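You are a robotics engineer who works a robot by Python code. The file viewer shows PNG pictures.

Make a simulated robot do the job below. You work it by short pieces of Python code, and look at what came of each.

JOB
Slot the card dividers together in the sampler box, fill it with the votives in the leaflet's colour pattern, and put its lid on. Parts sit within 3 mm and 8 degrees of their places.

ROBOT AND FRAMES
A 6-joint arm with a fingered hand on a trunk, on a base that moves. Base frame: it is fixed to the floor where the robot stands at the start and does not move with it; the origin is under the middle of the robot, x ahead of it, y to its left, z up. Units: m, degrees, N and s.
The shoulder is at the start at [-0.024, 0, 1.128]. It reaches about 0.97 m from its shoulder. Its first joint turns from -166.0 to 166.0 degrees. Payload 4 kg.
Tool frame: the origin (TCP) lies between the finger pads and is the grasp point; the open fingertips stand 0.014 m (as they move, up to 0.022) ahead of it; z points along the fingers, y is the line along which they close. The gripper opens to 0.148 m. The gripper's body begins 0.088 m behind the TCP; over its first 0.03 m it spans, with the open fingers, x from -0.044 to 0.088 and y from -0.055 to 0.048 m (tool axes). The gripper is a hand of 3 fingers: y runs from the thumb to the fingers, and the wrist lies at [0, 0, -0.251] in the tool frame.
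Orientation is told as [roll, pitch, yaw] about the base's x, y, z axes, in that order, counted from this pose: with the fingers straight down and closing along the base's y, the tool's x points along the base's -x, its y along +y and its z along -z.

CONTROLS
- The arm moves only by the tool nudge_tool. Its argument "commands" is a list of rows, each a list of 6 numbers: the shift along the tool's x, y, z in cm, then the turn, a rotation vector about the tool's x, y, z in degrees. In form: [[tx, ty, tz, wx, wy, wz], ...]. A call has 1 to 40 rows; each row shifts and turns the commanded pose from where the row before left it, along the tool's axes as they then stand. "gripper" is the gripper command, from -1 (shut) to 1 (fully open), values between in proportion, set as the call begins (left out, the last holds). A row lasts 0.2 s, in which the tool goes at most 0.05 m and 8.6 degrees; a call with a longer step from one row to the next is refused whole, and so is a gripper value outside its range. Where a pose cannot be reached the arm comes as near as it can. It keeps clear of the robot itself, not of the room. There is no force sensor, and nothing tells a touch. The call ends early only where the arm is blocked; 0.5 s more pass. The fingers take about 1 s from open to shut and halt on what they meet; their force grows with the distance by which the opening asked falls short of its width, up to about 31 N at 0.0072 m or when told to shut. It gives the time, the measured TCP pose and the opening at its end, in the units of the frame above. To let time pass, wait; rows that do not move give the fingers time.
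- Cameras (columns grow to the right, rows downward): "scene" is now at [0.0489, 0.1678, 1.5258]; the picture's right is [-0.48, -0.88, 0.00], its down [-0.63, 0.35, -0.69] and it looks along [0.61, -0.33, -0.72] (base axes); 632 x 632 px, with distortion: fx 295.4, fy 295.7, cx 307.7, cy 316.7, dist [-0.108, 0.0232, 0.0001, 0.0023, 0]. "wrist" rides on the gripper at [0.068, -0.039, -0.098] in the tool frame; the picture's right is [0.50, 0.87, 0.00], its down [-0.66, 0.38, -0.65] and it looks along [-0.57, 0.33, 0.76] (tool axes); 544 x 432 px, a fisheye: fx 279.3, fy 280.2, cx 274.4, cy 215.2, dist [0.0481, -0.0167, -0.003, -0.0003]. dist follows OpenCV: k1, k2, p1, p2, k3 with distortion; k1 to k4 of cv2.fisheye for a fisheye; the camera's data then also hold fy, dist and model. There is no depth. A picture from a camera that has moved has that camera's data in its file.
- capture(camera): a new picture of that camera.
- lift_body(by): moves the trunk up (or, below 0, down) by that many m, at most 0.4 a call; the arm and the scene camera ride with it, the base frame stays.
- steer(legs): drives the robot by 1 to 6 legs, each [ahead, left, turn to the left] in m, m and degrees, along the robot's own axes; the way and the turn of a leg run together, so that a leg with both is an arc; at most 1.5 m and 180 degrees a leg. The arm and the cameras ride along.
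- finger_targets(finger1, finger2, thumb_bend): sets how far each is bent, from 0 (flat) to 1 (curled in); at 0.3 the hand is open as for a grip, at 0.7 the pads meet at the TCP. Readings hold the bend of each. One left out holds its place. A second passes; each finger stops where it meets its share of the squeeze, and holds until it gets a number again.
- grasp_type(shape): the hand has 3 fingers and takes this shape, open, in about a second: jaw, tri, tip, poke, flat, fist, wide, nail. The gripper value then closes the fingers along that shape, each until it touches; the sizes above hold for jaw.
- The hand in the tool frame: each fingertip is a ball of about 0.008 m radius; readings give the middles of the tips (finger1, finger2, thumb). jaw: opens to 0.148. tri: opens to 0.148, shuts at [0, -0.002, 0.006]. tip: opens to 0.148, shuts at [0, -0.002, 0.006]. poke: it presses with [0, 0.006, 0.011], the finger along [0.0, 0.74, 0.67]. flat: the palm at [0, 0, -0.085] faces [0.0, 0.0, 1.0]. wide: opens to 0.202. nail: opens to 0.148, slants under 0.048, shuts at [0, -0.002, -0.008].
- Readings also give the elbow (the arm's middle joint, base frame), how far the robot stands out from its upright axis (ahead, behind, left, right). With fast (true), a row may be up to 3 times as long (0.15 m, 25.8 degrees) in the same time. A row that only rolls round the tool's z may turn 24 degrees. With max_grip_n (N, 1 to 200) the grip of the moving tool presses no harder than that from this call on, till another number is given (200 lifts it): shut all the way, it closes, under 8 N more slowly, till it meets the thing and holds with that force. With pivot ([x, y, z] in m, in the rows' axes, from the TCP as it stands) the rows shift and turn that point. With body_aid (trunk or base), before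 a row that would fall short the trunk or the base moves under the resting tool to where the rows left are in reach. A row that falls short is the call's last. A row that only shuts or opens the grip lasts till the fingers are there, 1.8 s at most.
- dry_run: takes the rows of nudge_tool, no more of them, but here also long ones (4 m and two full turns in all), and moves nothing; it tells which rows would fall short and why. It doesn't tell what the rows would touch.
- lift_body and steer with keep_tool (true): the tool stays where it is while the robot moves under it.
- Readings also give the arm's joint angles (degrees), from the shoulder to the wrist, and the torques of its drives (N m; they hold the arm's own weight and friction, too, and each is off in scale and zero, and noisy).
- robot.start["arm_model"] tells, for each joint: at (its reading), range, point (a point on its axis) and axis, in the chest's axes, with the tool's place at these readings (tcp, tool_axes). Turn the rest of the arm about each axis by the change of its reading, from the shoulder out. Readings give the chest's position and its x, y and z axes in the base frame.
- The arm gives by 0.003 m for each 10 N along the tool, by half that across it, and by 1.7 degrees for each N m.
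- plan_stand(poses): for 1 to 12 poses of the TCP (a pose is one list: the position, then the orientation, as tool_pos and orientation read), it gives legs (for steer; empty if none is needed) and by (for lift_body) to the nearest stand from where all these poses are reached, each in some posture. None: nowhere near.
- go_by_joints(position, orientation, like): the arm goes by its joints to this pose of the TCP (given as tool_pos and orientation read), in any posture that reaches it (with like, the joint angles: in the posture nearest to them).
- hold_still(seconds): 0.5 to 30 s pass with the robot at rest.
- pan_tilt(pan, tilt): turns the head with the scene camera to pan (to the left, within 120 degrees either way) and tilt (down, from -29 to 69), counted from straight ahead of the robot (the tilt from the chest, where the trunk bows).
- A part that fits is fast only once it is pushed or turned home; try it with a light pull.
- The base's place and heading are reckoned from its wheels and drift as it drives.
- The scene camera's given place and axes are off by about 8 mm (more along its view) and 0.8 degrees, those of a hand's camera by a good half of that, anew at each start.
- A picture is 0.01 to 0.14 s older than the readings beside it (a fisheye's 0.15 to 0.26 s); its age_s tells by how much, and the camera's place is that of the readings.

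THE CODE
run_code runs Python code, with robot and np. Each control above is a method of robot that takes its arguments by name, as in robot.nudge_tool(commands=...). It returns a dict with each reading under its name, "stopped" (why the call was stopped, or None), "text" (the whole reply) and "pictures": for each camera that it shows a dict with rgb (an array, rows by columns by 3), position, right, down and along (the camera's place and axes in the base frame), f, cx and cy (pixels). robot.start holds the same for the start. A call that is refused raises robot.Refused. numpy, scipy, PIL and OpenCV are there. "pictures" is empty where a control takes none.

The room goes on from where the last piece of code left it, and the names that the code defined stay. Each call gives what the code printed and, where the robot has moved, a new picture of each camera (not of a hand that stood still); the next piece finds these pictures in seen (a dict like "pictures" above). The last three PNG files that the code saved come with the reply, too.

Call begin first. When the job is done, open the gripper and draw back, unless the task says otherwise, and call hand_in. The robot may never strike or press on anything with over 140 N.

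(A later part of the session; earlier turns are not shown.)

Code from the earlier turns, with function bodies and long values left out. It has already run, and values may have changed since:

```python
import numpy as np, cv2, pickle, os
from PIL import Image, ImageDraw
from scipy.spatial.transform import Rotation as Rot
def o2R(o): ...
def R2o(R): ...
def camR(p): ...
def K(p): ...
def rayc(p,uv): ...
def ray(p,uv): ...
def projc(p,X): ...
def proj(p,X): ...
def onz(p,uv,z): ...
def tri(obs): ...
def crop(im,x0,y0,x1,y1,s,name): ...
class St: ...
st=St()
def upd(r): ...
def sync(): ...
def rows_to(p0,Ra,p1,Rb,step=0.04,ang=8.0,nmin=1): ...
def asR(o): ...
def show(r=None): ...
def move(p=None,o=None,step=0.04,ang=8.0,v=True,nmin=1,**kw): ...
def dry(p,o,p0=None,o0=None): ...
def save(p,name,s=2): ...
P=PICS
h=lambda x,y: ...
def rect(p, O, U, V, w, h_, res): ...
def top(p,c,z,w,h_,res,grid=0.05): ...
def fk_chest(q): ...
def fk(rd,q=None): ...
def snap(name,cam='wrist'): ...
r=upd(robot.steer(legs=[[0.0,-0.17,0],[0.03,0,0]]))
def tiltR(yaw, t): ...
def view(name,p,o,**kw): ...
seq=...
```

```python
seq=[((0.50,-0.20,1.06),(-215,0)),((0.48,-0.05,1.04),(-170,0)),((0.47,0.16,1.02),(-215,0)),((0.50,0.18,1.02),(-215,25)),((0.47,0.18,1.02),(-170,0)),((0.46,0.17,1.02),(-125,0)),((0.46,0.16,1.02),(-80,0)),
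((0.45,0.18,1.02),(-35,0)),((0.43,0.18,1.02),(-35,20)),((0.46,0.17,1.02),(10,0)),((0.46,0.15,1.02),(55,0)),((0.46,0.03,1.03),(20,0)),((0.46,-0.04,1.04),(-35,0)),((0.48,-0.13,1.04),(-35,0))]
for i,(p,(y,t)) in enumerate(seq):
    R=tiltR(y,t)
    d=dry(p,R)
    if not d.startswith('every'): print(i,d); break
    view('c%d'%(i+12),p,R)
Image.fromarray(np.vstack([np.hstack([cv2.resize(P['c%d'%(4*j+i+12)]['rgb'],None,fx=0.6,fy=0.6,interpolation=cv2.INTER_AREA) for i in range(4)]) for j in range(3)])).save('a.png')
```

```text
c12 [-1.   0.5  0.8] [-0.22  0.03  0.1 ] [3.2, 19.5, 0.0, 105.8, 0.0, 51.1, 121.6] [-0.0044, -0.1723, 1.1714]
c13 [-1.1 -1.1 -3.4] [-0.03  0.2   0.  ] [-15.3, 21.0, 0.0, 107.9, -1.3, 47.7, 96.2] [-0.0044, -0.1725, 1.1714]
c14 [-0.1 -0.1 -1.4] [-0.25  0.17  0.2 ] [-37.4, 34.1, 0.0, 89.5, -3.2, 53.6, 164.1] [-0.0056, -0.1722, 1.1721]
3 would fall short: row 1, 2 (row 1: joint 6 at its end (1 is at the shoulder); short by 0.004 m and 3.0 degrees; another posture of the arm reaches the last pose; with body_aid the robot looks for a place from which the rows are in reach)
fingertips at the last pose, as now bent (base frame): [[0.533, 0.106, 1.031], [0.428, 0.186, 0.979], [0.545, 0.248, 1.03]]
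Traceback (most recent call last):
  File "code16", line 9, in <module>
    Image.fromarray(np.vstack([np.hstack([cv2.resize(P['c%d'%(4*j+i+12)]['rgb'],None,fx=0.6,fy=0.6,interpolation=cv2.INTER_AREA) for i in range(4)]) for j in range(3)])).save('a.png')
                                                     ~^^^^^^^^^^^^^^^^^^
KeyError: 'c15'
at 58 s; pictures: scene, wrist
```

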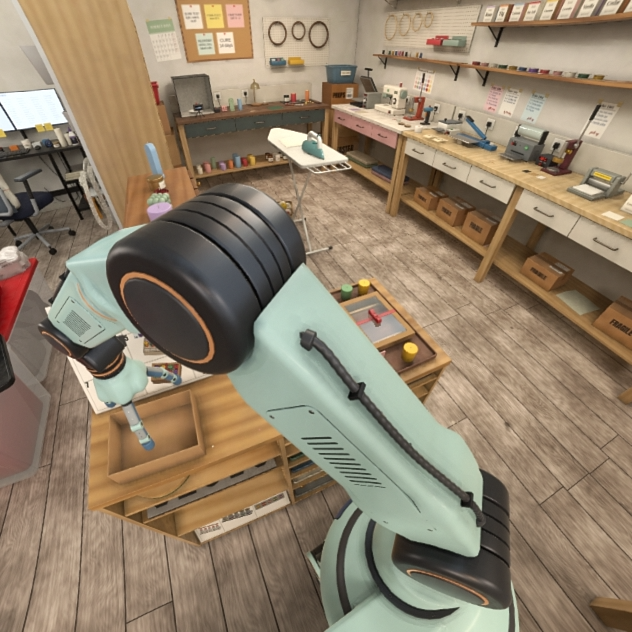

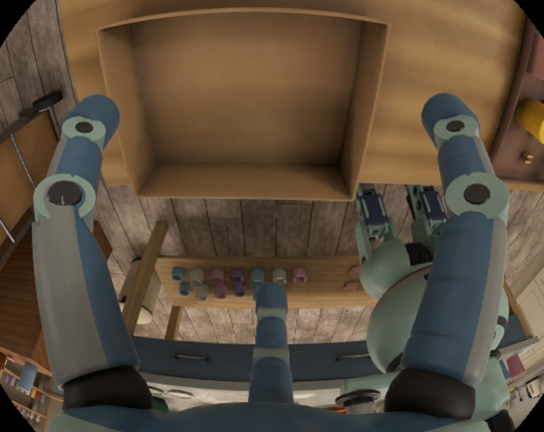

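```python
seq[3]=((0.49,0.18,1.02),(-170,22))
for i,(p,(y,t)) in enumerate(seq):
    if i<3: continue
    R=tiltR(y,t)
    d=dry(p,R)
    if not d.startswith('every'): print(i,d); break
    view('c%d'%(i+12),p,R)
Image.fromarray(np.vstack([np.hstack([cv2.resize(P['c%d'%(4*j+i+14)]['rgb'],None,fx=0.6,fy=0.6,interpolation=cv2.INTER_AREA) for i in range(4)]) for j in range(3)])).save('a.png')
pickle.dump(P,open('pics.pkl','wb'))
```

```text
c15 [-1.1 -0.1 -1.9] [-0.41  0.07 -0.03] [-37.3, 27.4, 0.0, 105.5, -3.6, 22.4, 119.8] [-0.0056, -0.1717, 1.1721]
c16 [-0.5  1.7 -0.9] [-0.15  0.28  0.3 ] [-39.0, 35.8, 0.0, 86.6, -2.8, 55.0, 120.2] [-0.005, -0.1718, 1.1719]
c17 [-0.2  1.2 -1.7] [-0.08  0.06  0.5 ] [-38.9, 33.9, 0.0, 90.1, -3.1, 53.1, 75.3] [-0.0052, -0.172, 1.1721]
c18 [ 0.6  0.6 -2.4] [ 0.13 -0.18  0.3 ] [-37.9, 32.8, 0.0, 92.0, -3.0, 52.0, 29.4] [-0.0053, -0.1719, 1.1721]
c19 [-0.9  1.  -1.4] [0.  0.  0.2] [-40.3, 33.7, 0.0, 90.4, -3.0, 53.2, -13.2] [-0.0052, -0.1719, 1.1721]
c20 [-2.8  0.3  0.2] [-0.3   0.06  0.05] [-35.7, 41.1, 0.0, 78.8, 11.0, 72.8, -23.8] [-0.0052, -0.1719, 1.1721]
c21 [-0.9  1.2 -0.1] [-0.1  -0.02  0.1 ] [-38.8, 33.9, 0.0, 90.0, -3.1, 53.2, -59.6] [-0.0054, -0.1719, 1.1721]
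c22 [ 0.3  1.  -2.3] [0.14 0.02 0.1 ] [-37.1, 32.2, 0.0, 93.2, -2.8, 51.6, -106.6] [-0.0052, -0.172, 1.1721]
c23 [ 0.3  0.7 -0.9] [ 0.06  0.13 -0.  ] [-25.4, 23.3, 0.0, 106.2, -2.0, 47.3, -83.4] [-0.0051, -0.1716, 1.1721]
c24 [ 0.3  0.1 -1.1] [ 0.11 -0.2  -0.2 ] [-17.2, 18.8, 0.0, 111.3, -1.5, 46.1, -36.8] [-0.0053, -0.1721, 1.1721]
c25 [ 0.4 -1.  -0.6] [-0.02  0.14  0.  ] [-5.4, 19.1, 0.0, 110.3, -0.5, 46.9, -49.5] [-0.0052, -0.1721, 1.1721]
at 80 s; pictures: scene, wrist, a.png
```

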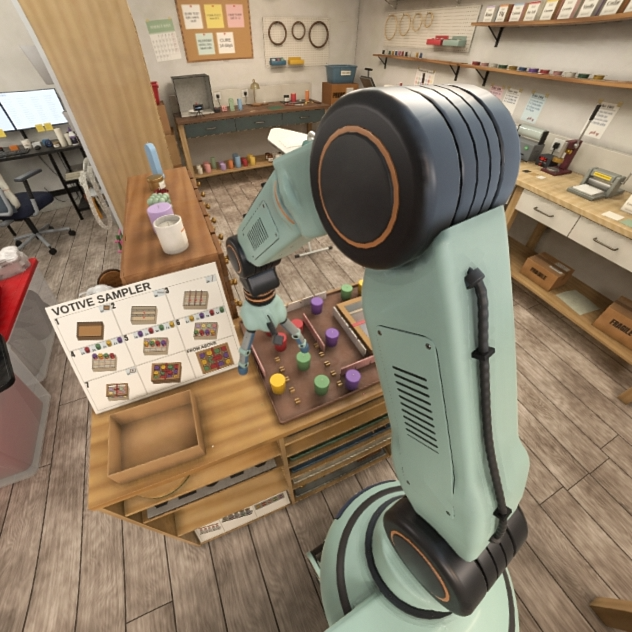

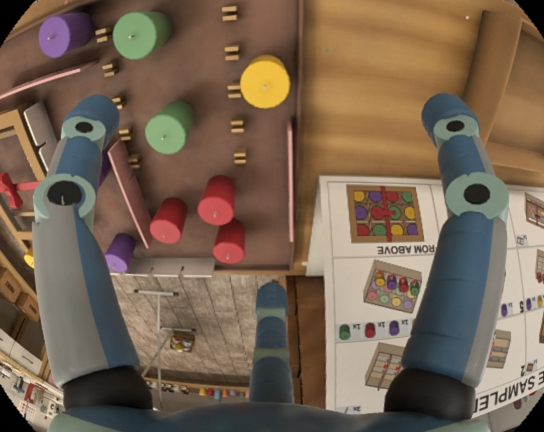

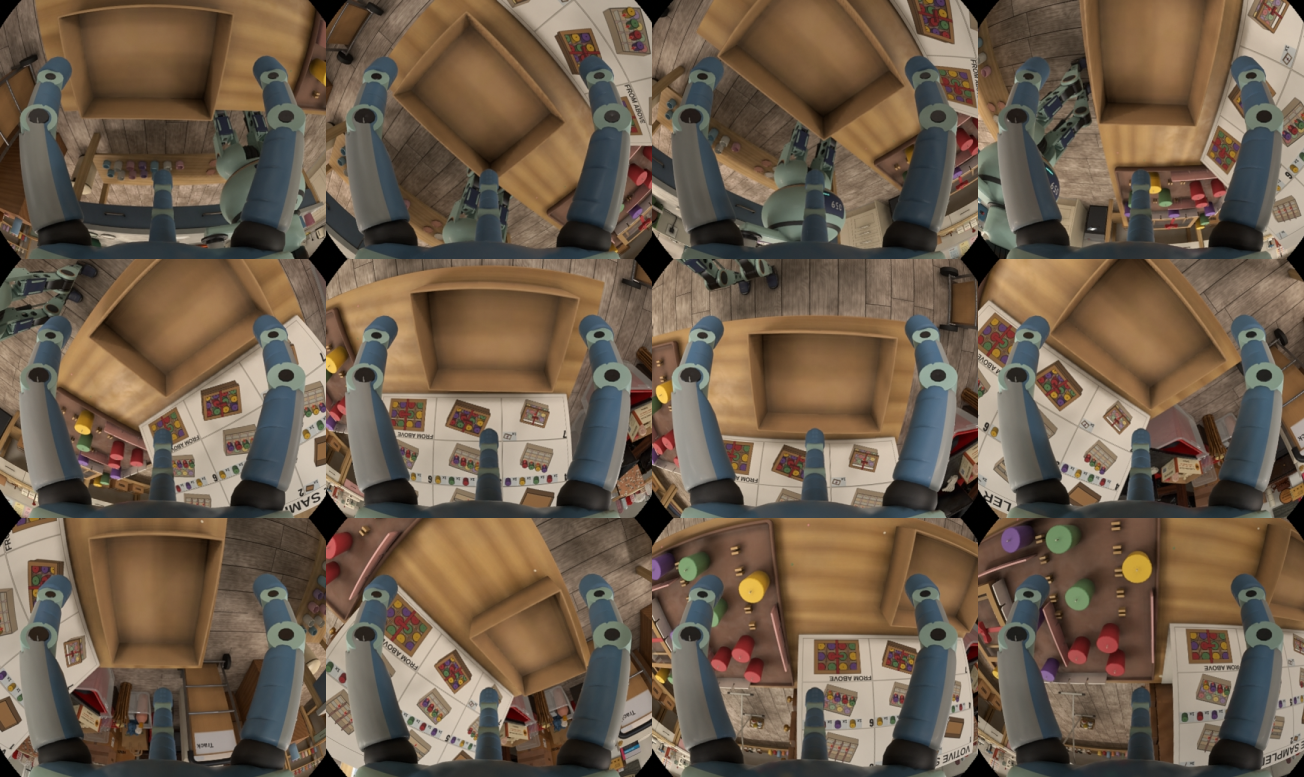

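```python
names=['c%d'%i for i in range(26)]+['hi1']
G=np.array([P[n]['rgb'].astype(np.float32) for n in names])
# hand mask (open jaw) drawn by hand
mask=np.full((432,544),255,np.uint8)
for poly in ([(98,91),(80,97),(60,120),(50,160),(32,190),(32,300),(45,390),(40,432),(165,432),(145,372),(112,260),(100,185),(108,150),(122,125),(118,100)],
 [(442,90),(422,100),(420,120),(436,160),(440,215),(418,280),(398,360),(380,390),(380,432),(490,432),(485,370),(505,300),(513,190),(495,168),(480,115),(460,94)],
 [(270,279),(253,290),(247,410),(297,410),(291,290)],[(0,400),(544,400),(544,432),(0,432)]):
    cv2.fillPoly(mask,[np.array(poly)],0)
mask[G.mean((0,3))<8]=0
mask=cv2.erode(mask,np.ones((7,7),np.uint8)); HM=mask.copy()
sift=cv2.SIFT_create(contrastThreshold=0.015,edgeThreshold=8,enable_precise_upscale=True)
def feats(p,m=None):
    g=cv2.cvtColor(p['rgb'],cv2.COLOR_RGB2GRAY)
    k,d=sift.detectAndCompute(g,HM if m is None else m)
    d=np.sqrt(d/(d.sum(1,keepdims=True)+1e-9))
    return np.array([x.pt for x in k]),d.astype(np.float32),np.array([x.size for x in k])
F={n:feats(P[n]) for n in names}
print([len(F[n][0]) for n in names])
import itertools
bf=cv2.BFMatcher()
def tri2(c1,d1,c2,d2):
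    b=c2-c1; dd=(d1*d2).sum(1); b1=d1@b; b2=d2@b; den=1-dd**2+1e-12
    t1=(b1-dd*b2)/den; t2=(dd*b1-b2)/den
    return t1,t2,np.linalg.norm(c1+d1*t1[:,None]-c2-d2*t2[:,None],axis=1)
RAY={n:ray(P[n],F[n][0]) for n in names}
M=[]
for a,b in itertools.combinations(names,2):
    m=bf.knnMatch(F[a][1],F[b][1],k=2)
    ij=np.array([(x.queryIdx,x.trainIdx) for x,y in m if x.distance<0.78*y.distance and x.distance<0.45]).reshape(-1,2)
    if len(ij)<1: continue
    t1,t2,g=tri2(P[a]['position'],RAY[a][ij[:,0]],P[b]['position'],RAY[b][ij[:,1]])
    ok=(t1>0.1)&(t2>0.1)&(g<0.008+0.012*np.minimum(t1,t2))&(F[a][2][ij[:,0]]<9)&(F[b][2][ij[:,1]]<9)
    M+=[(a,i,b,j) for i,j in ij[ok]]
print(len(M))
par={}
def fnd(x):
    while par.setdefault(x,x)!=x: par[x]=par[par[x]]; x=par[x]
    return x
key=lambda n,i:(n,round(float(F[n][0][i][0]),2),round(float(F[n][0][i][1]),2))
for a,i,b,j in M: par[fnd(key(a,i))]=fnd(key(b,j))
tr={}
for x in list(par): tr.setdefault(fnd(x),[]).append(x)
TR=[]
for t in tr.values():
    if len(t)<3: continue
    t=list(t)
    while len(t)>=3:
        X,e=tri([(P[n],np.array((u,v))) for n,u,v in t])
        if max(e)<7 and len(set(n for n,_,_ in t))==len(t): break
        t.pop(int(np.argmax(e)))
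    if len(t)>=3 and not (np.hypot(X[0]-0.03,X[1]+0.17)<0.33) and min(np.linalg.norm(X-P[n]['position']) for n,_,_ in t)>0.12: TR.append((X,t))
print(len(TR),sum(len(t) for _,t in TR),sum(X[2]>0.84 and 0.3<X[0]<0.8 for X,_ in TR))
print({n:sum(any(o[0]==n for o in t) for X,t in TR if X[2]>0.84 and 0.3<X[0]<0.8) for n in names})
```

```text
[1359, 1137, 1096, 948, 987, 1154, 1278, 1074, 876, 977, 769, 835, 968, 928, 779, 855, 980, 1069, 1037, 964, 933, 1043, 845, 963, 1032, 925, 1711]
9662
1123 4372 394
{'c0': 77, 'c1': 31, 'c2': 32, 'c3': 37, 'c4': 95, 'c5': 83, 'c6': 44, 'c7': 46, 'c8': 48, 'c9': 46, 'c10': 17, 'c11': 23, 'c12': 47, 'c13': 8, 'c14': 2, 'c15': 58, 'c16': 47, 'c17': 73, 'c18': 127, 'c19': 138, 'c20': 76, 'c21': 115, 'c22': 42, 'c23': 94, 'c24': 105, 'c25': 63, 'hi1': 37}
at 80 s; pictures: none, as the robot has not moved
```

```python
import scipy.sparse as sp, scipy.sparse.linalg as spl
def toolpose(p):
    a,R=fk(p['rd']); w=0.5
    return (1-w)*p['tp']+w*a, p['tR']@Rot.from_rotvec(w*Rot.from_matrix(p['tR'].T@R).as_rotvec()).as_matrix()
he_t0=np.mean([P[n]['tR'].T@(P[n]['position']-P[n]['tp']) for n in names],0)
he_R0=Rot.from_matrix([P[n]['tR'].T@camR(P[n]) for n in names]).mean().as_matrix()
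print(he_t0,he_R0.T)
def run_ba(TR,names,intr=False,sp_=0.0007,sr_=0.12,iters=12):
    ni={n:i for i,n in enumerate(names)}
    ci=np.array([ni[o[0]] for X,t in TR for o in t]); pi=np.array([k for k,(X,t) in enumerate(TR) for o in t]); uv=np.array([o[1:] for X,t in TR for o in t])
    TP=[toolpose(P[n]) for n in names]; tp=np.array([a for a,_ in TP]); tR=np.array([b for _,b in TP])
    g=np.zeros(11); d=np.zeros((len(names),6)); X=np.array([X for X,_ in TR])
    base=P[names[0]]
    def cams(g,d):
        R=Rot.from_rotvec(d[:,3:]).as_matrix()@tR
        return tp+d[:,:3]+R@(he_t0+g[:3]), R@Rot.from_rotvec(g[3:6]).as_matrix()@he_R0
    def res(g,d,X):
        c,R=cams(g,d)
        q=dict(model='fisheye',f=base['f']+g[6]*100,fy=base['fy']+g[6]*100+g[10]*100,cx=base['cx']+g[7]*100,cy=base['cy']+g[8]*100,dist=base['dist']+np.array([g[9],0,0,0]))
        return projc(q,np.einsum('nij,ni->nj',R[ci],X[pi]-c[ci]))-uv
    N=len(uv);nc=len(names);npt=len(X);e=1e-6
    pri=np.r_[[1/0.006]*3,[1/0.012]*3,([1/0.02]*3+[1/0.02,1/0.01] if intr else [1e6]*5),np.tile([1/sp_]*3+[1/np.radians(sr_)]*3,nc),np.full(3*npt,1e-2)]
    X0=X.copy()
    for it in range(iters):
        r=res(g,d,X); s=0.3; n2=(r**2).sum(1); w=1/np.sqrt(1+n2/((3.0 if it<3 else 0.5)**2))/s
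        rows=[];cols=[];vals=[]
        def add(J,col):
            for a in range(2): rows.append(np.arange(N)*2+a);cols.append(col);vals.append(J[:,a]*w)
        for k in range(11):
            g2=g.copy();g2[k]+=e;add((res(g2,d,X)-r)/e,np.full(N,k))
        for k in range(6):
            d2=d.copy();d2[:,k]+=e;add((res(g,d2,X)-r)/e,11+ci*6+k)
        for k in range(3):
            X2=X.copy();X2[:,k]+=e;add((res(g,d,X2)-r)/e,11+nc*6+pi*3+k)
        J=sp.csr_matrix((np.concatenate(vals),(np.concatenate(rows),np.concatenate(cols))),shape=(2*N,len(pri)))
        x=np.r_[g,d.ravel(),(X-X0).ravel()]
        H=(J.T@J+sp.diags(pri**2+np.r_[np.zeros(11+nc*6),np.full(3*npt,4.)])).tocsc(); lu=spl.splu(H)
        dx=-lu.solve(J.T@(r*w[:,None]).ravel()+pri**2*x)
        g+=dx[:11];d+=dx[11:11+nc*6].reshape(-1,6);X+=dx[11+nc*6:].reshape(-1,3)
    r=res(g,d,X); E=np.zeros((len(pri),11));E[:11]=np.eye(11); sd=np.sqrt(np.diag(lu.solve(E)[:11]))
    print('median px',np.median(np.linalg.norm(r,axis=1)),'he mm',g[:3]*1000,'deg',np.degrees(g[3:6]),'intr',g[6:]*[100,100,100,1,100],'\n sd',sd[:3]*1000,np.degrees(sd[3:6]),sd[6:]*[100,100,100,1,100])
    print('d rms',d[:,:3].std(0)*1000,np.degrees(d[:,3:].std(0)))
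    return g,d,X,cams(g,d),np.linalg.norm(r,axis=1),pi
o1=run_ba(TR,names); o2=run_ba(TR,names,True)
def cmp(o):
    g,d,X,(c,R),_,_=o
    ht=he_t0+g[:3];hR=Rot.from_rotvec(g[3:6]).as_matrix()@he_R0
    out={k:[] for k in('read','fk','cam','cmd')}
    for i,n in enumerate(names):
        p=P[n]; Rt=R[i]@hR.T; pt=c[i]-Rt@ht
        Rc=camR(p)@he_R0.T
        for k,(a,B) in dict(read=(p['tp'],p['tR']),fk=fk(p['rd']),cam=(p['position']-Rc@he_t0,Rc),cmd=(p['cp'],p['cR'])).items():
            out[k].append(np.r_[(pt-a)*1000,Rot.from_matrix(Rt@B.T).as_rotvec(degrees=True)])
    for k in out: print(k,'mean',np.mean(out[k],0).round(2),'sd',np.std(out[k],0).round(2))
    return out
out=cmp(o1)
```

```text
[ 0.0686 -0.0392 -0.0988] [[ 0.4997  0.8662  0.0004]
 [-0.6552  0.3783 -0.6539]
 [-0.5665  0.3264  0.7566]]
median px 0.18039839967319718 he mm [-1.7589  2.6774  3.2286] deg [-0.4131 -0.1884 -0.0541] intr [ 0. -0. -0. -0. -0.] 
 sd [0.1874 0.1733 0.7873] [0.0242 0.0243 0.0447] [0.0001 0.0001 0.0001 0.     0.0001]
d rms [0.633  0.4099 0.3977] [0.0436 0.0587 0.0838]
median px 0.1735698178776223 he mm [-1.7096  2.4858  3.3907] deg [-0.2468 -0.1591  0.0288] intr [ 0.0634 -0.8137 -0.6646 -0.0005 -0.2625] 
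 sd [0.1913 0.1759 0.7923] [0.0338 0.0337 0.0475] [0.1079 0.1389 0.1723 0.0002 0.0437]
d rms [0.6227 0.4182 0.4069] [0.044  0.0605 0.0839]
read mean [ 0.2  -0.02  0.05  0.01  0.01 -0.01] sd [0.74 0.56 0.69 0.04 0.09 0.11]
fk mean [-0.2   0.02 -0.05  0.01 -0.02  0.01] sd [0.74 0.38 0.56 0.05 0.06 0.08]
cam mean [ 0.87 -0.94  0.02  0.01  0.02 -0.01] sd [0.5  0.61 0.63 0.05 0.05 0.08]
cmd mean [ 0.07  0.32 -1.   -0.08  0.07  0.09] sd [0.88 0.64 0.72 0.13 0.15 0.13]
at 80 s; pictures: none, as the robot has not moved
```

```python
g,d,XM,(cc,RR),err,pi=o2
HT=he_t0+g[:3]; HR=Rot.from_rotvec(g[3:6]).as_matrix()@he_R0
b=P['c0']; INTR=dict(model='fisheye',f=b['f']+g[6]*100,fy=b['fy']+g[6]*100+g[10]*100,cx=b['cx']+g[7]*100,cy=b['cy']+g[8]*100,dist=b['dist']+np.array([g[9],0,0,0]))
def mkcam(p,c,R):
    q=dict(p); q.update(INTR); q['position']=c; q['right'],q['down'],q['along']=R.T
    q['TR']=R@HR.T; q['TP']=c-q['TR']@HT; return q
def fused(p):
    a,R=fk(p['rd']); Rc=camR(p)@he_R0.T; pc=p['position']-Rc@he_t0+np.array([0.00087,-0.00094,0])
    return (p['tp']+a+pc)/3, Rot.from_matrix([p['tR'],R,Rc]).mean().as_matrix()
def cal(p):
    a,R=fused(p); return mkcam(p,a+R@HT,R@HR)
C={n:mkcam(P[n],cc[i],RR[i]) for i,n in enumerate(names)}
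E=[]
for n in names:
    a,R=fused(P[n]); E.append(np.r_[(C[n]['TP']-a)*1000,Rot.from_matrix(C[n]['TR']@R.T).as_rotvec(degrees=True)]); 
print(np.c_[np.array([P[n]['tp'] for n in names]),np.array(E)].round(2)); print(np.std(E,0))
# fingertips in the image
q=dict(INTR); ft=np.array(P['c0']['rd']['fingertips']); uv=projc(q,(ft-HT)@HR); print(uv, q['f']*0.008/np.linalg.norm(ft-HT,axis=1))
im=cv2.resize(np.median(G,0).astype(np.uint8),None,fx=4,fy=4,interpolation=cv2.INTER_CUBIC)
def circ3(c,r,n=60):
    # silhouette of a ball in camera coords
    dist=np.linalg.norm(c); a=c/dist; u=np.cross(a,[0,0,1.]);u/=np.linalg.norm(u);v=np.cross(a,u); al=np.arcsin(r/dist); t=np.linspace(0,2*np.pi,n)
    return np.cos(al)*a+np.sin(al)*(np.cos(t)[:,None]*u+np.sin(t)[:,None]*v)
tiles=[]
for f_,u in zip(ft,uv):
    for r_ in (0.008,0.010):
        for x,y in projc(q,circ3((f_-HT)@HR,r_)): cv2.circle(im,(int(x*4+1.5),int(y*4+1.5)),1,(255,255,0),-1)
    x,y=(u*4).astype(int); tiles.append(im[y-170:y+230,x-170:x+170])
Image.fromarray(np.hstack(tiles)).save('a.png')
```

```text
[[ 0.48 -0.33  1.1  -0.22 -0.17  0.11  0.01 -0.02  0.01]
 [ 0.48 -0.38  1.05 -0.14  0.19  0.69 -0.03  0.01 -0.01]
 [ 0.5  -0.38  1.05  0.32 -0.22  0.05 -0.03  0.06 -0.13]
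 [ 0.5  -0.36  1.05 -0.1  -0.53 -0.38  0.01 -0.14 -0.02]
 [ 0.46 -0.3   1.05 -0.03 -0.29  0.02  0.    0.08 -0.05]
 [ 0.52 -0.28  1.04 -0.66  0.22  0.18  0.04 -0.05  0.01]
 [ 0.52 -0.28  1.04 -0.21  0.33 -0.09  0.02 -0.01  0.01]
 [ 0.52 -0.28  1.04  0.05  0.54  0.41 -0.03 -0.03 -0.03]
 [ 0.52 -0.26  1.05 -0.09 -0.22  0.12  0.06  0.05 -0.07]
 [ 0.56 -0.3   1.04  0.49 -0.18 -0.26  0.02  0.01  0.01]
 [ 0.6  -0.32  1.04 -0.27 -0.3  -0.12 -0.01 -0.01  0.03]
 [ 0.62 -0.32  1.05 -0.75 -0.18 -0.1   0.01 -0.03 -0.07]
 [ 0.5  -0.2   1.06  0.01  0.21 -0.02  0.01  0.09  0.04]
 [ 0.48 -0.05  1.04 -0.27  0.53  0.54 -0.06  0.03  0.13]
 [ 0.47  0.16  1.02 -0.05 -1.06  0.56  0.02 -0.06  0.06]
 [ 0.49  0.18  1.02  0.87  0.53 -0.34  0.03  0.01 -0.02]
 [ 0.47  0.18  1.02 -0.04 -0.19  0.05  0.08 -0.02  0.05]
 [ 0.46  0.17  1.02 -0.29  0.18  0.13 -0.   -0.01 -0.02]
 [ 0.46  0.16  1.02 -0.75  0.3   0.03 -0.03 -0.01 -0.03]
 [ 0.45  0.18  1.02 -0.19  0.43 -0.04 -0.01  0.03 -0.09]
 [ 0.43  0.18  1.02  0.39  0.18 -0.73  0.03 -0.01  0.01]
 [ 0.46  0.17  1.02 -0.12 -0.4  -0.52  0.04 -0.03  0.01]
 [ 0.46  0.15  1.02 -0.05 -0.5   0.51  0.01  0.02 -0.03]
 [ 0.46  0.03  1.03  0.34  0.02  0.06  0.05 -0.02  0.08]
 [ 0.46 -0.04  1.04  0.12 -0.04 -0.04 -0.03  0.01  0.11]
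 [ 0.48 -0.13  1.04 -0.13  0.62 -0.29  0.   -0.02  0.02]
 [ 0.43 -0.32  1.26  1.81 -0.02 -0.33  0.04  0.09 -0.03]]
[0.4967 0.3858 0.3312 0.0318 0.0485 0.0569]
[[439.6911 116.746 ]
 [271.0321 294.332 ]
 [101.3447 119.016 ]] [17.5013 11.9453 17.2378]
at 80 s; pictures: a.png
```

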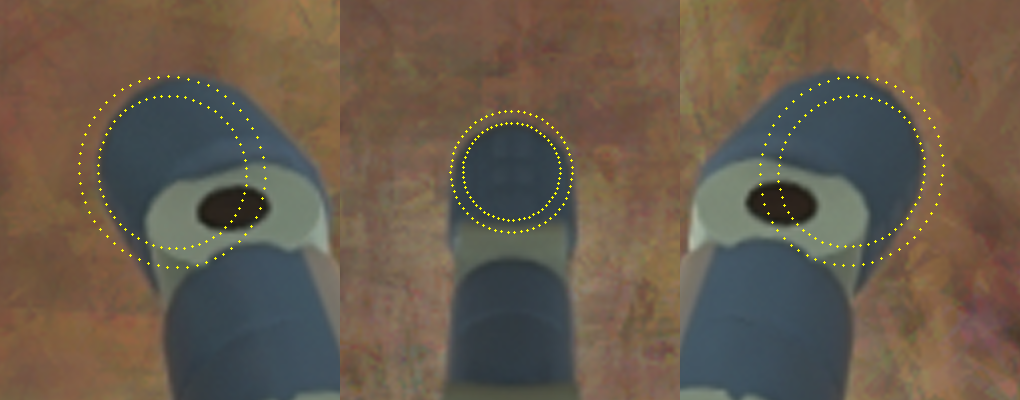

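```python
def enh(im,g=1.6):
    a=im.astype(np.float32); m=np.percentile(a,2); M=np.percentile(a,99.5); return np.clip((a-m)/(M-m)*255,0,255).astype(np.uint8)
for n,f in (('c20','a'),('c14','b')):
    Image.fromarray(enh(top(C[n],(0.47,0.185),0.92,0.27,0.22,0.00025,0.025))).save(f+'.png')
```

```text
at 80 s; pictures: a.png, b.png
```

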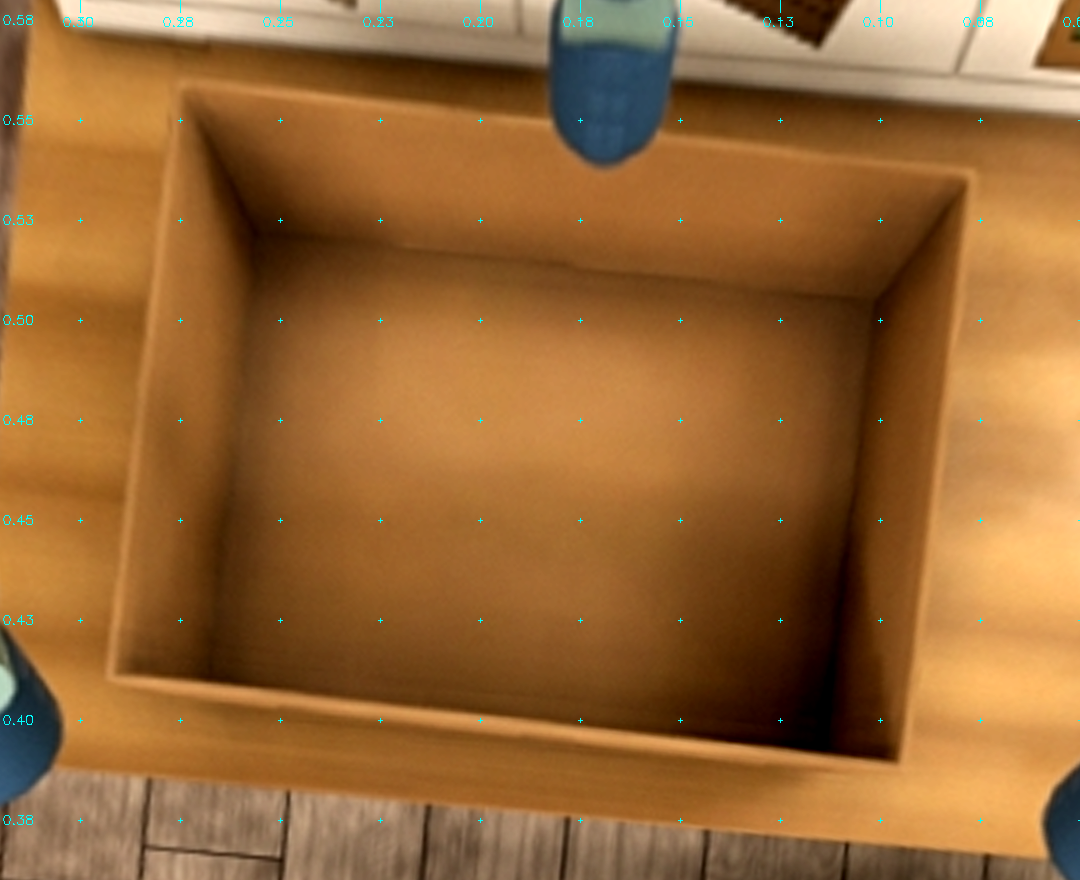

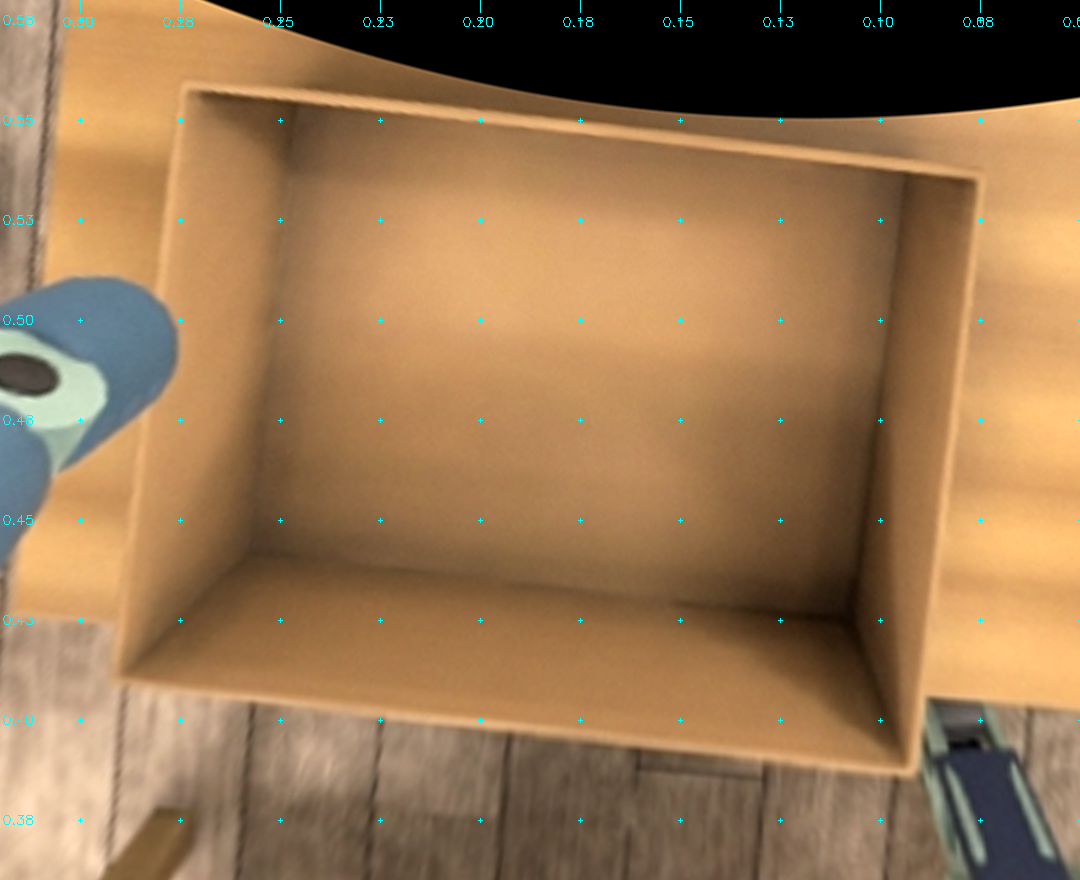

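```python
lib3=r'''
from scipy.ndimage import map_coordinates, gaussian_filter1d
def seg(A,B,n,kind,t0=0.06,t1=0.94):
    A=np.array(A,float);B=np.array(B,float);t=np.linspace(t0,t1,n)
    return [(A+(B-A)*s,(B-A)/np.linalg.norm(B-A),kind) for s in t]
def circ(c,r,n,kind,R=np.eye(3),a0=0,a1=360):
    return [(np.array(c)+R@np.array([r*np.cos(t),r*np.sin(t),0]),R@np.array([-np.sin(t),np.cos(t),0]),kind) for t in np.radians(np.linspace(a0,a1,n,endpoint=False))]
def measure(cam,pts,rng,mask=None,L=2,thr=3.0):
    X=np.array([p[0] for p in pts]);T=np.array([p[1] for p in pts])
    uv=proj(cam,X);t=proj(cam,X+T*1e-4)-uv;t/=np.linalg.norm(t,axis=1)[:,None];n=np.c_[-t[:,1],t[:,0]]
    s=np.arange(-rng-3,rng+3.01,0.25);l=np.arange(-L,L+0.1,1.0)
    Q=uv[:,None,None,:]+s[None,:,None,None]*n[:,None,None,:]+l[None,None,:,None]*t[:,None,None,:]
    if 'f32' not in cam: cam['f32']=cam['rgb'].astype(np.float32)
    pr=cv2.remap(cam['f32'],Q[...,0].reshape(len(X),-1).astype(np.float32),Q[...,1].reshape(len(X),-1).astype(np.float32),cv2.INTER_CUBIC).reshape(len(X),len(s),len(l),3).mean(2)
    g1=gaussian_filter1d(pr,2.0,axis=1,order=1)*4
    g2=gaussian_filter1d(pr.mean(2),4.0,axis=1,order=2)*16
    H,W=cam['rgb'].shape[:2];out=[];ins=np.abs(s)<=rng
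    for i,p in enumerate(pts):
        u,v=uv[i]
        if not(4<u<W-5 and 4<v<H-5): continue
        if mask is not None and not mask[int(v),int(u)]: continue
        k=p[2]
        if k=='e': f=np.linalg.norm(g1[i],axis=1)
        elif k=='+': f=g1[i].mean(1)*1.7
        elif k=='-': f=-g1[i].mean(1)*1.7
        elif k=='r': f=-g2[i]*2
        elif k=='d': f=g2[i]*2
        elif k=='x': continue
        else: f=g1[i]@np.array(k)
        f2=np.where(ins,f,-1e9);j=int(np.argmax(f2))
        if f[j]<thr or f[j-1]>f[j] or f[j+1]>f[j]: continue
        o=s[j]+0.25*0.5*(f[j-1]-f[j+1])/(f[j-1]-2*f[j]+f[j+1]-1e-9)
        out.append((i,uv[i]+o*n[i],n[i],f[j]))
    return out
def shiftcam(c,d):
    q=dict(c);dR=Rot.from_rotvec(d[3:]).as_matrix()
    q['position']=c['position']+d[:3];q['right'],q['down'],q['along']=(dR@camR(c)).T
    if 'TR' in c: q['TR']=camR(q)@HR.T;q['TP']=q['position']-q['TR']@HT
    return q
def efit(model,x0,cams,sig,rngs=(4,2.5,1.5,1.5),masks=None,v=True,L=2,thr=3.0,spx=0.5):
    x0=np.array(x0,float);x=x0.copy();sig=np.array(sig,float)
    for rng in rngs:
        ob=[]
        for k,c in enumerate(cams):
            m=measure(c,model(x,c),rng,(masks[k] if masks is not None else c.get('mask',HM)),L,thr)
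            if m: ob.append((c,np.array([a[0] for a in m]),np.array([a[1] for a in m]),np.array([a[2] for a in m])))
        def rs(x): return [((proj(c,np.array([p[0] for p in model(x,c)])[i])-u)*n).sum(1) for c,i,u,n in ob]
        for it in range(4):
            r=np.concatenate(rs(x));J=np.array([(np.concatenate(rs(x+np.eye(len(x))[k]*1e-6))-r)/1e-6 for k in range(len(x))]).T
            w=1/(1+(r/(0.3*rng))**2)/spx**2
            Hh=J.T@(J*w[:,None])+np.diag(1/sig**2)
            x=x-np.linalg.solve(Hh,J.T@(w*r)+(x-x0)/sig**2)
    r=np.concatenate(rs(x))
    if v: print('n',len(r),'med',np.round(np.median(np.abs(r)),2),'x',x.round(4),'sd*1000',(np.sqrt(np.diag(np.linalg.inv(Hh)))*1000).round(2))
    return x
def overlay(cam,pts,box=None,s=4,col=(0,255,255),pad=25):
    uv=proj(cam,np.array([p[0] if isinstance(p,tuple) else p for p in pts]))
    H,W=cam['rgb'].shape[:2]
    if box is None: box=(max(0,int(uv[:,0].min()-pad)),max(0,int(uv[:,1].min()-pad)),min(W,int(uv[:,0].max()+pad)),min(H,int(uv[:,1].max()+pad)))
    x0,y0,x1,y1=box
    im=cv2.resize(cam['rgb'][y0:y1,x0:x1],None,fx=s,fy=s,interpolation=cv2.INTER_CUBIC)
    for u,v in uv: cv2.circle(im,(int(round(((u-x0+0.5)*s-0.5)*16)),int(round(((v-y0+0.5)*s-0.5)*16))),18,col,-1,cv2.LINE_AA,4)
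    return im
def Rz(a): return Rot.from_euler('z',a).as_matrix()
def out(im,name='a.png'): Image.fromarray(im).save(name)
def tile(ims,cols):
    H=max(i.shape[0] for i in ims);W=max(i.shape[1] for i in ims);rows=(len(ims)+cols-1)//cols
    T=np.zeros((H*rows,W*cols,3),np.uint8)
    for k,i in enumerate(ims): T[k//cols*H:k//cols*H+i.shape[0],k%cols*W:k%cols*W+i.shape[1]]=i
    return T
'''
open('lib3.py','w').write(lib3); exec(lib3)
C['c14']=cal(P['c14'])
def boxm(x,c=None):
    # cx,cy,yaw,ztop,half a (x, rim middle),half b (y)
    R=Rz(x[2]);o=np.array([x[0],x[1],x[3]]);a,b=x[4],x[5]
    K_=[o+R@np.array(v) for v in([a,b,0],[-a,b,0],[-a,-b,0],[a,-b,0])]
    return sum([seg(K_[i],K_[(i+1)%4],20,'r') for i in range(4)],[])
bn=['c%d'%i for i in range(14,25)]
BX=efit(boxm,[0.4735,0.184,np.radians(-6.3),0.92,0.0735,0.0985],[C[n] for n in bn],[0.01,0.01,0.1,0.01,0.01,0.01],thr=1.5)
print(np.degrees(BX[2]))
for n in bn:
    x=efit(boxm,BX,[C[n]],[0.01,0.01,0.1,1e-5,1e-5,1e-5],v=False,thr=1.5); print(n,((x-BX)[:2]*1000).round(2),np.degrees(x[2]-BX[2]).round(2))
out(overlay(C['c19'],boxm(BX),s=3.5))
out(overlay(C['c16'],boxm(BX),s=3),'b.png')
```

```text
n 739 med 0.27 x [ 0.4736  0.1844 -0.116   0.9202  0.0749  0.0999] sd*1000 [0.03 0.03 0.47 0.06 0.03 0.04]
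-6.647646009126073
c14 [-0.46 -0.59] 0.01
c15 [ 0.36 -0.06] 0.01
c16 [ 0.4  -0.11] 0.0
c17 [-0.08 -0.61] -0.12
c18 [0.01 0.  ] 0.11
c19 [0.12 0.36] -0.08
c20 [0.1  0.24] -0.01
c21 [-0.45 -0.07] 0.05
c22 [0.06 0.27] -0.05
c23 [-0.31 -0.18] 0.01
c24 [0.06 0.15] -0.06
at 80 s; pictures: a.png, b.png
```

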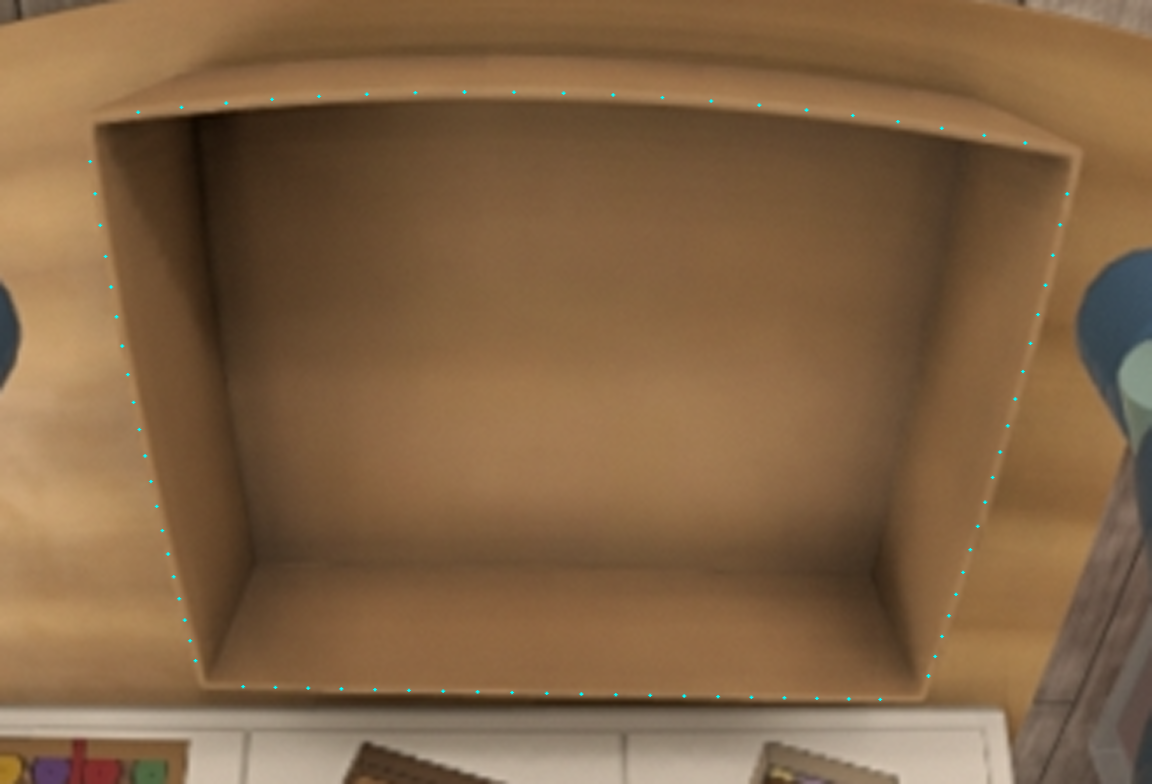

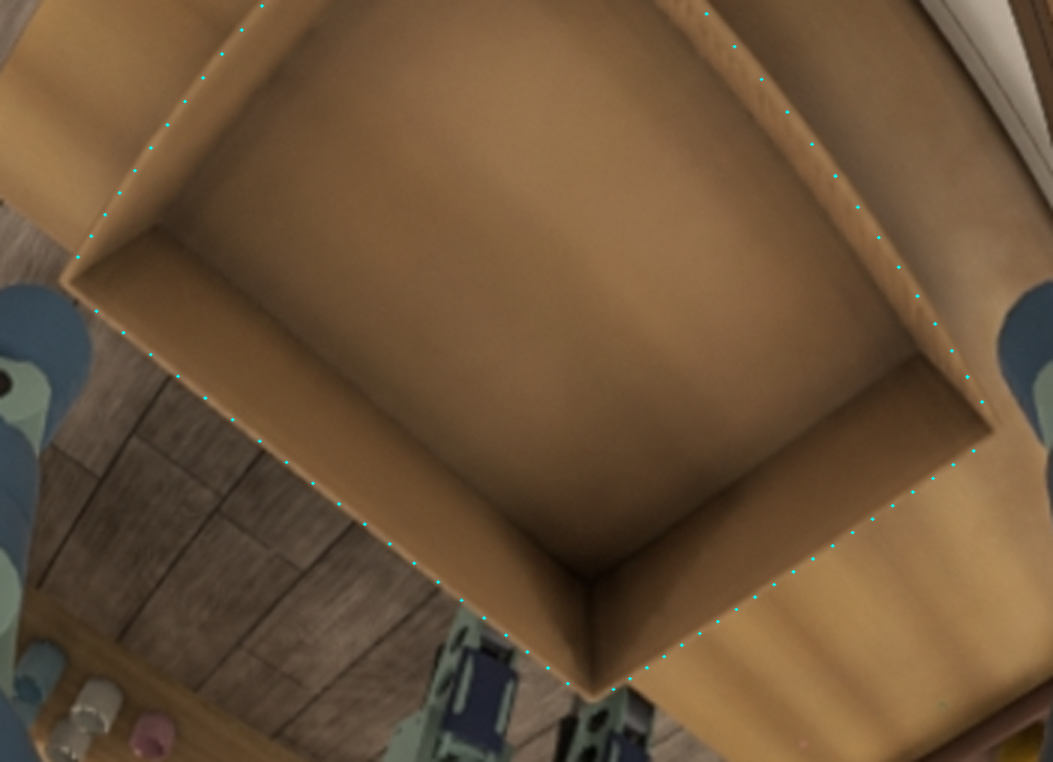

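```python
def boxfloor(x,c):
    R=Rz(BX[2]);o=np.array([BX[0],BX[1],x[0]]);a,b=BX[4]-x[1],BX[5]-x[1]
    K_=[o+R@np.array(v) for v in([a,b,0],[-a,b,0],[-a,-b,0],[a,-b,0])]
    pts=sum([seg(K_[i],K_[(i+1)%4],14,'d') for i in range(4)],[])
    res=[]
    for p in pts:
        s=(BX[3]-p[0][2])/(c['position'][2]-p[0][2]); q=R.T@(p[0]+s*(c['position']-p[0])-o)
        res.append(p if abs(q[0])<a-0.003 and abs(q[1])<b-0.003 else (p[0],p[1],'x'))
    return res
BF=efit(boxfloor,[0.862,0.0015],[C[n] for n in bn],[0.01,0.001],thr=0.5,L=4)
tn=['c%d'%i for i in range(13)]+['c24','c25']
V0={'Y1':(0.468,-0.135),'G1':(0.497,-0.234),'G2':(0.407,-0.234),'P1':(0.381,-0.313),'Y2':(0.376,-0.513),'P2':(0.527,-0.345),'R1':(0.585,-0.208),'R2':(0.649,-0.207),'R3':(0.612,-0.272),'P3':(0.667,-0.373),'G3':(0.676,-0.497),'Y3':(0.671,-0.562)}
Image.fromarray(top(C['c4'],(0.55,-0.35),0.915,0.6,0.44,0.0005)).save('a.png')
Image.fromarray(top(C['c11'],(0.55,-0.35),0.915,0.6,0.44,0.0005)).save('b.png')
```

```text
n 416 med 0.36 x [0.8638 0.0022] sd*1000 [0.2  0.08]
at 80 s; pictures: a.png, b.png
```

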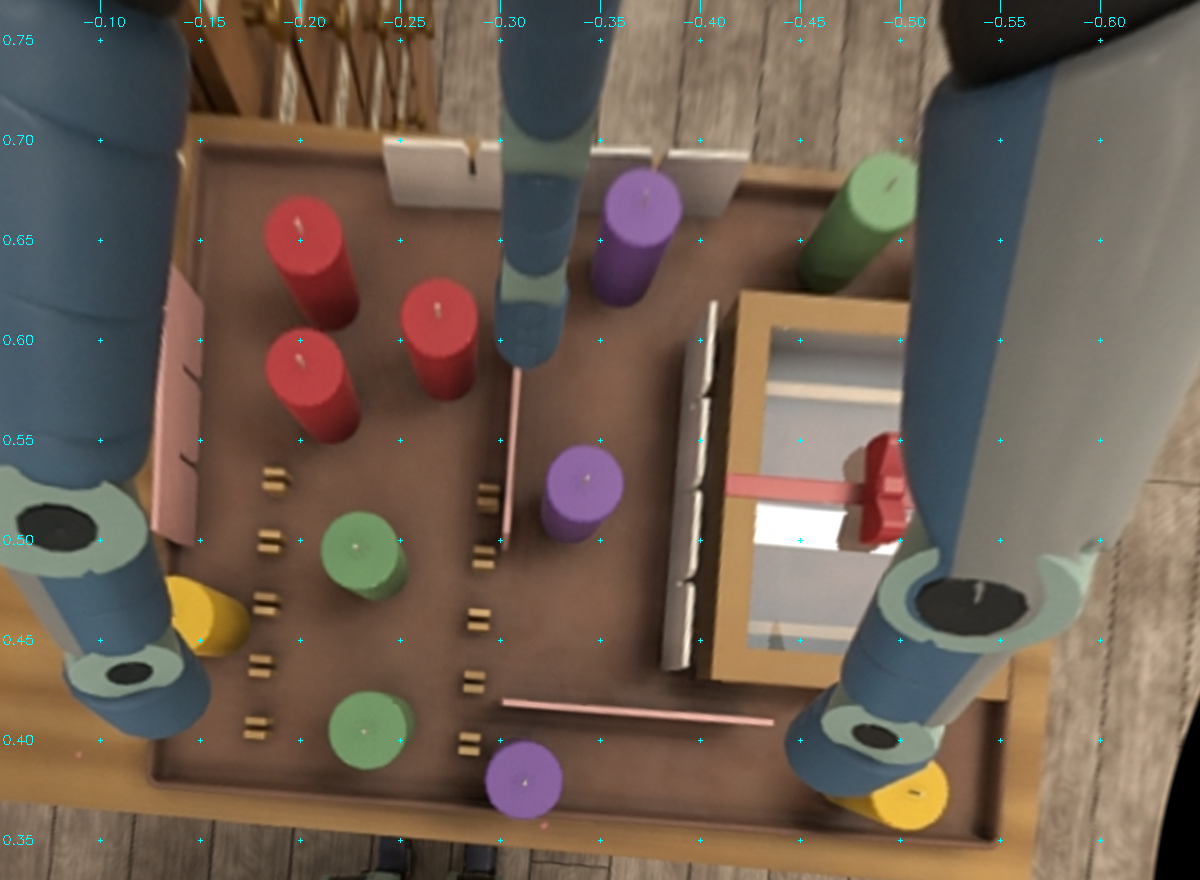

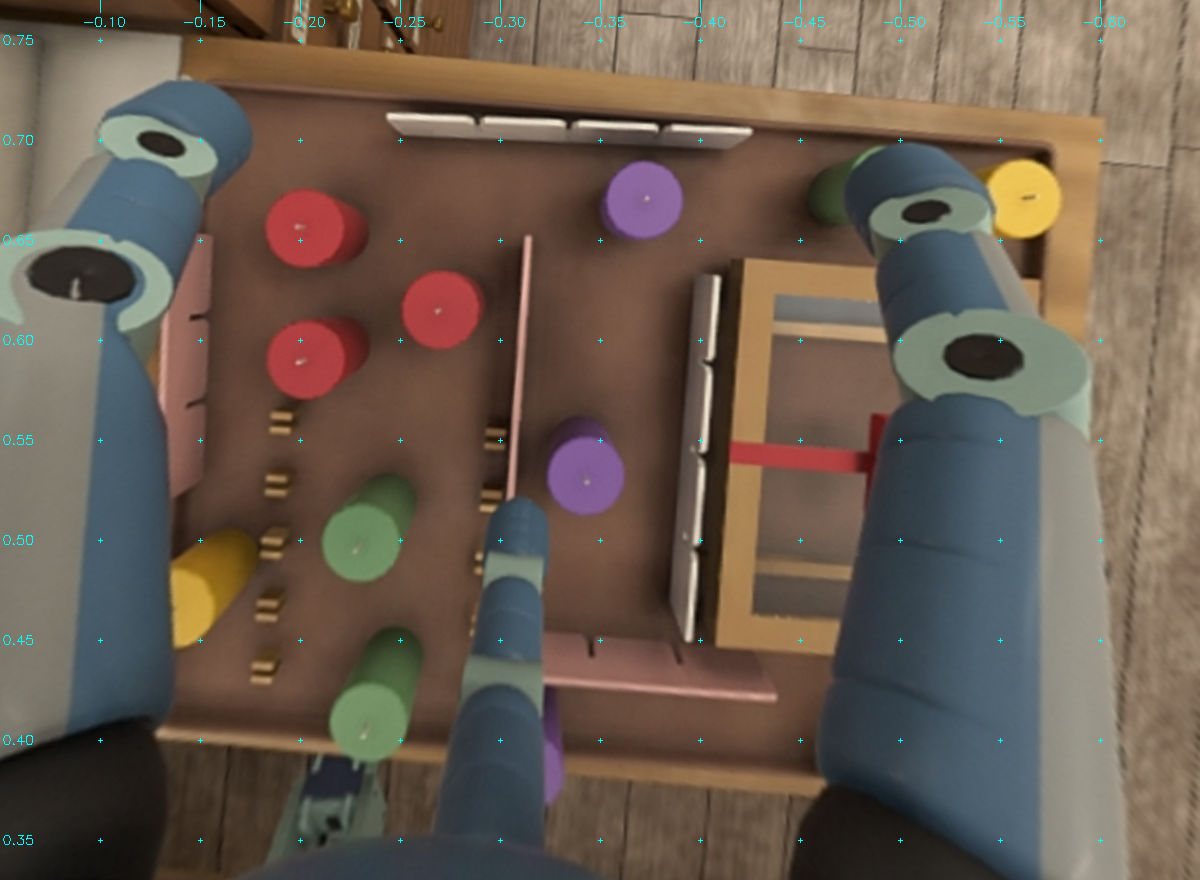

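```python
V0={'Y1':(0.465,-0.138),'G1':(0.497,-0.231),'G2':(0.407,-0.233),'P1':(0.382,-0.312),'Y2':(0.376,-0.505),'P2':(0.530,-0.343),'R1':(0.589,-0.203),'R2':(0.654,-0.202),'R3':(0.613,-0.270),'P3':(0.669,-0.372),'G3':(0.677,-0.492),'Y3':(0.670,-0.560)}
votm=lambda x,c=None: circ(x[:3],x[3],28,'e')
VT={}
for k,v in V0.items():
    print(k,end=' '); VT[k]=efit(votm,[*v,0.917,0.019],[C[n] for n in tn],[0.01,0.01,0.005,0.002],L=1,thr=6)
def divtop(x,c=None,hl=0.095):
    R=Rz(x[2]);o=np.array([x[0],x[1],x[3]]);return seg(o-R[:,0]*hl,o+R[:,0]*hl,24,'r')
D0={'L1':(0.706,-0.335,88,0.095),'L2':(0.533,-0.402,-4,0.095),'S1':(0.417,-0.374,86,0.07),'S2':(0.575,-0.309,-4,0.07),'S3':(0.575,-0.128,-4,0.07)}
DT={}
for k,v in D0.items():
    print(k,end=' '); DT[k]=efit(lambda x,c:divtop(x,c,v[3]),[v[0],v[1],np.radians(v[2]),0.902],[C[n] for n in tn],[0.003,0.003,0.1,0.01],rngs=(7,5,3,2,1.5),thr=4)
pts=sum([votm(x) for x in VT.values()],[])+sum([divtop(DT[k],None,D0[k][3]) for k in DT],[])
out(overlay(C['c8'],pts,box=(90,0,470,400),s=3))
```

```text
Y1 n 288 med 0.15 x [ 0.4632 -0.134   0.9101  0.0198] sd*1000 [0.05 0.06 0.09 0.04]
G1 n 397 med 0.15 x [ 0.4963 -0.2285  0.9101  0.0197] sd*1000 [0.04 0.04 0.09 0.03]
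G2 n 321 med 0.17 x [ 0.4046 -0.2326  0.9101  0.0197] sd*1000 [0.06 0.05 0.09 0.03]
P1 n 298 med 0.2 x [ 0.3792 -0.3126  0.9103  0.0196] sd*1000 [0.06 0.05 0.1  0.04]
Y2 n 131 med 0.18 x [ 0.3741 -0.5083  0.9111  0.0196] sd*1000 [0.15 0.24 0.25 0.08]
P2 n 364 med 0.19 x [ 0.5304 -0.3434  0.9101  0.0195] sd*1000 [0.04 0.05 0.09 0.03]
R1 n 346 med 0.2 x [ 0.5896 -0.2005  0.9103  0.0196] sd*1000 [0.06 0.05 0.1  0.04]
R2 n 329 med 0.21 x [ 0.6566 -0.2     0.9105  0.0196] sd*1000 [0.08 0.07 0.11 0.04]
R3 n 370 med 0.21 x [ 0.6148 -0.2693  0.9103  0.0195] sd*1000 [0.05 0.05 0.09 0.03]
P3 n 315 med 0.21 x [ 0.6711 -0.3731  0.9102  0.0194] sd*1000 [0.09 0.06 0.12 0.04]
G3 n 174 med 0.18 x [ 0.6788 -0.4969  0.9105  0.0194] sd*1000 [0.16 0.15 0.18 0.07]
Y3 n 212 med 0.2 x [ 0.6716 -0.5655  0.9106  0.0196] sd*1000 [0.13 0.19 0.16 0.07]
L1 n 207 med 0.13 x [ 0.7132 -0.3353  1.5306  0.899 ] sd*1000 [0.18 3.   1.23 0.16]
L2 n 308 med 0.12 x [ 0.5327 -0.4063 -0.0786  0.8988] sd*1000 [2.99 0.24 0.71 0.1 ]
S1 n 289 med 0.09 x [ 0.413  -0.3737  1.4951  0.899 ] sd*1000 [0.23 2.99 0.95 0.12]
S2 n 313 med 0.09 x [ 0.5751 -0.3081 -0.0676  0.8988] sd*1000 [2.99 0.21 0.86 0.1 ]
S3 n 69 med 0.67 x [ 0.5757 -0.1236 -0.1287  0.9001] sd*1000 [2.97 0.52 4.93 0.3 ]
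at 80 s; pictures: a.png
```

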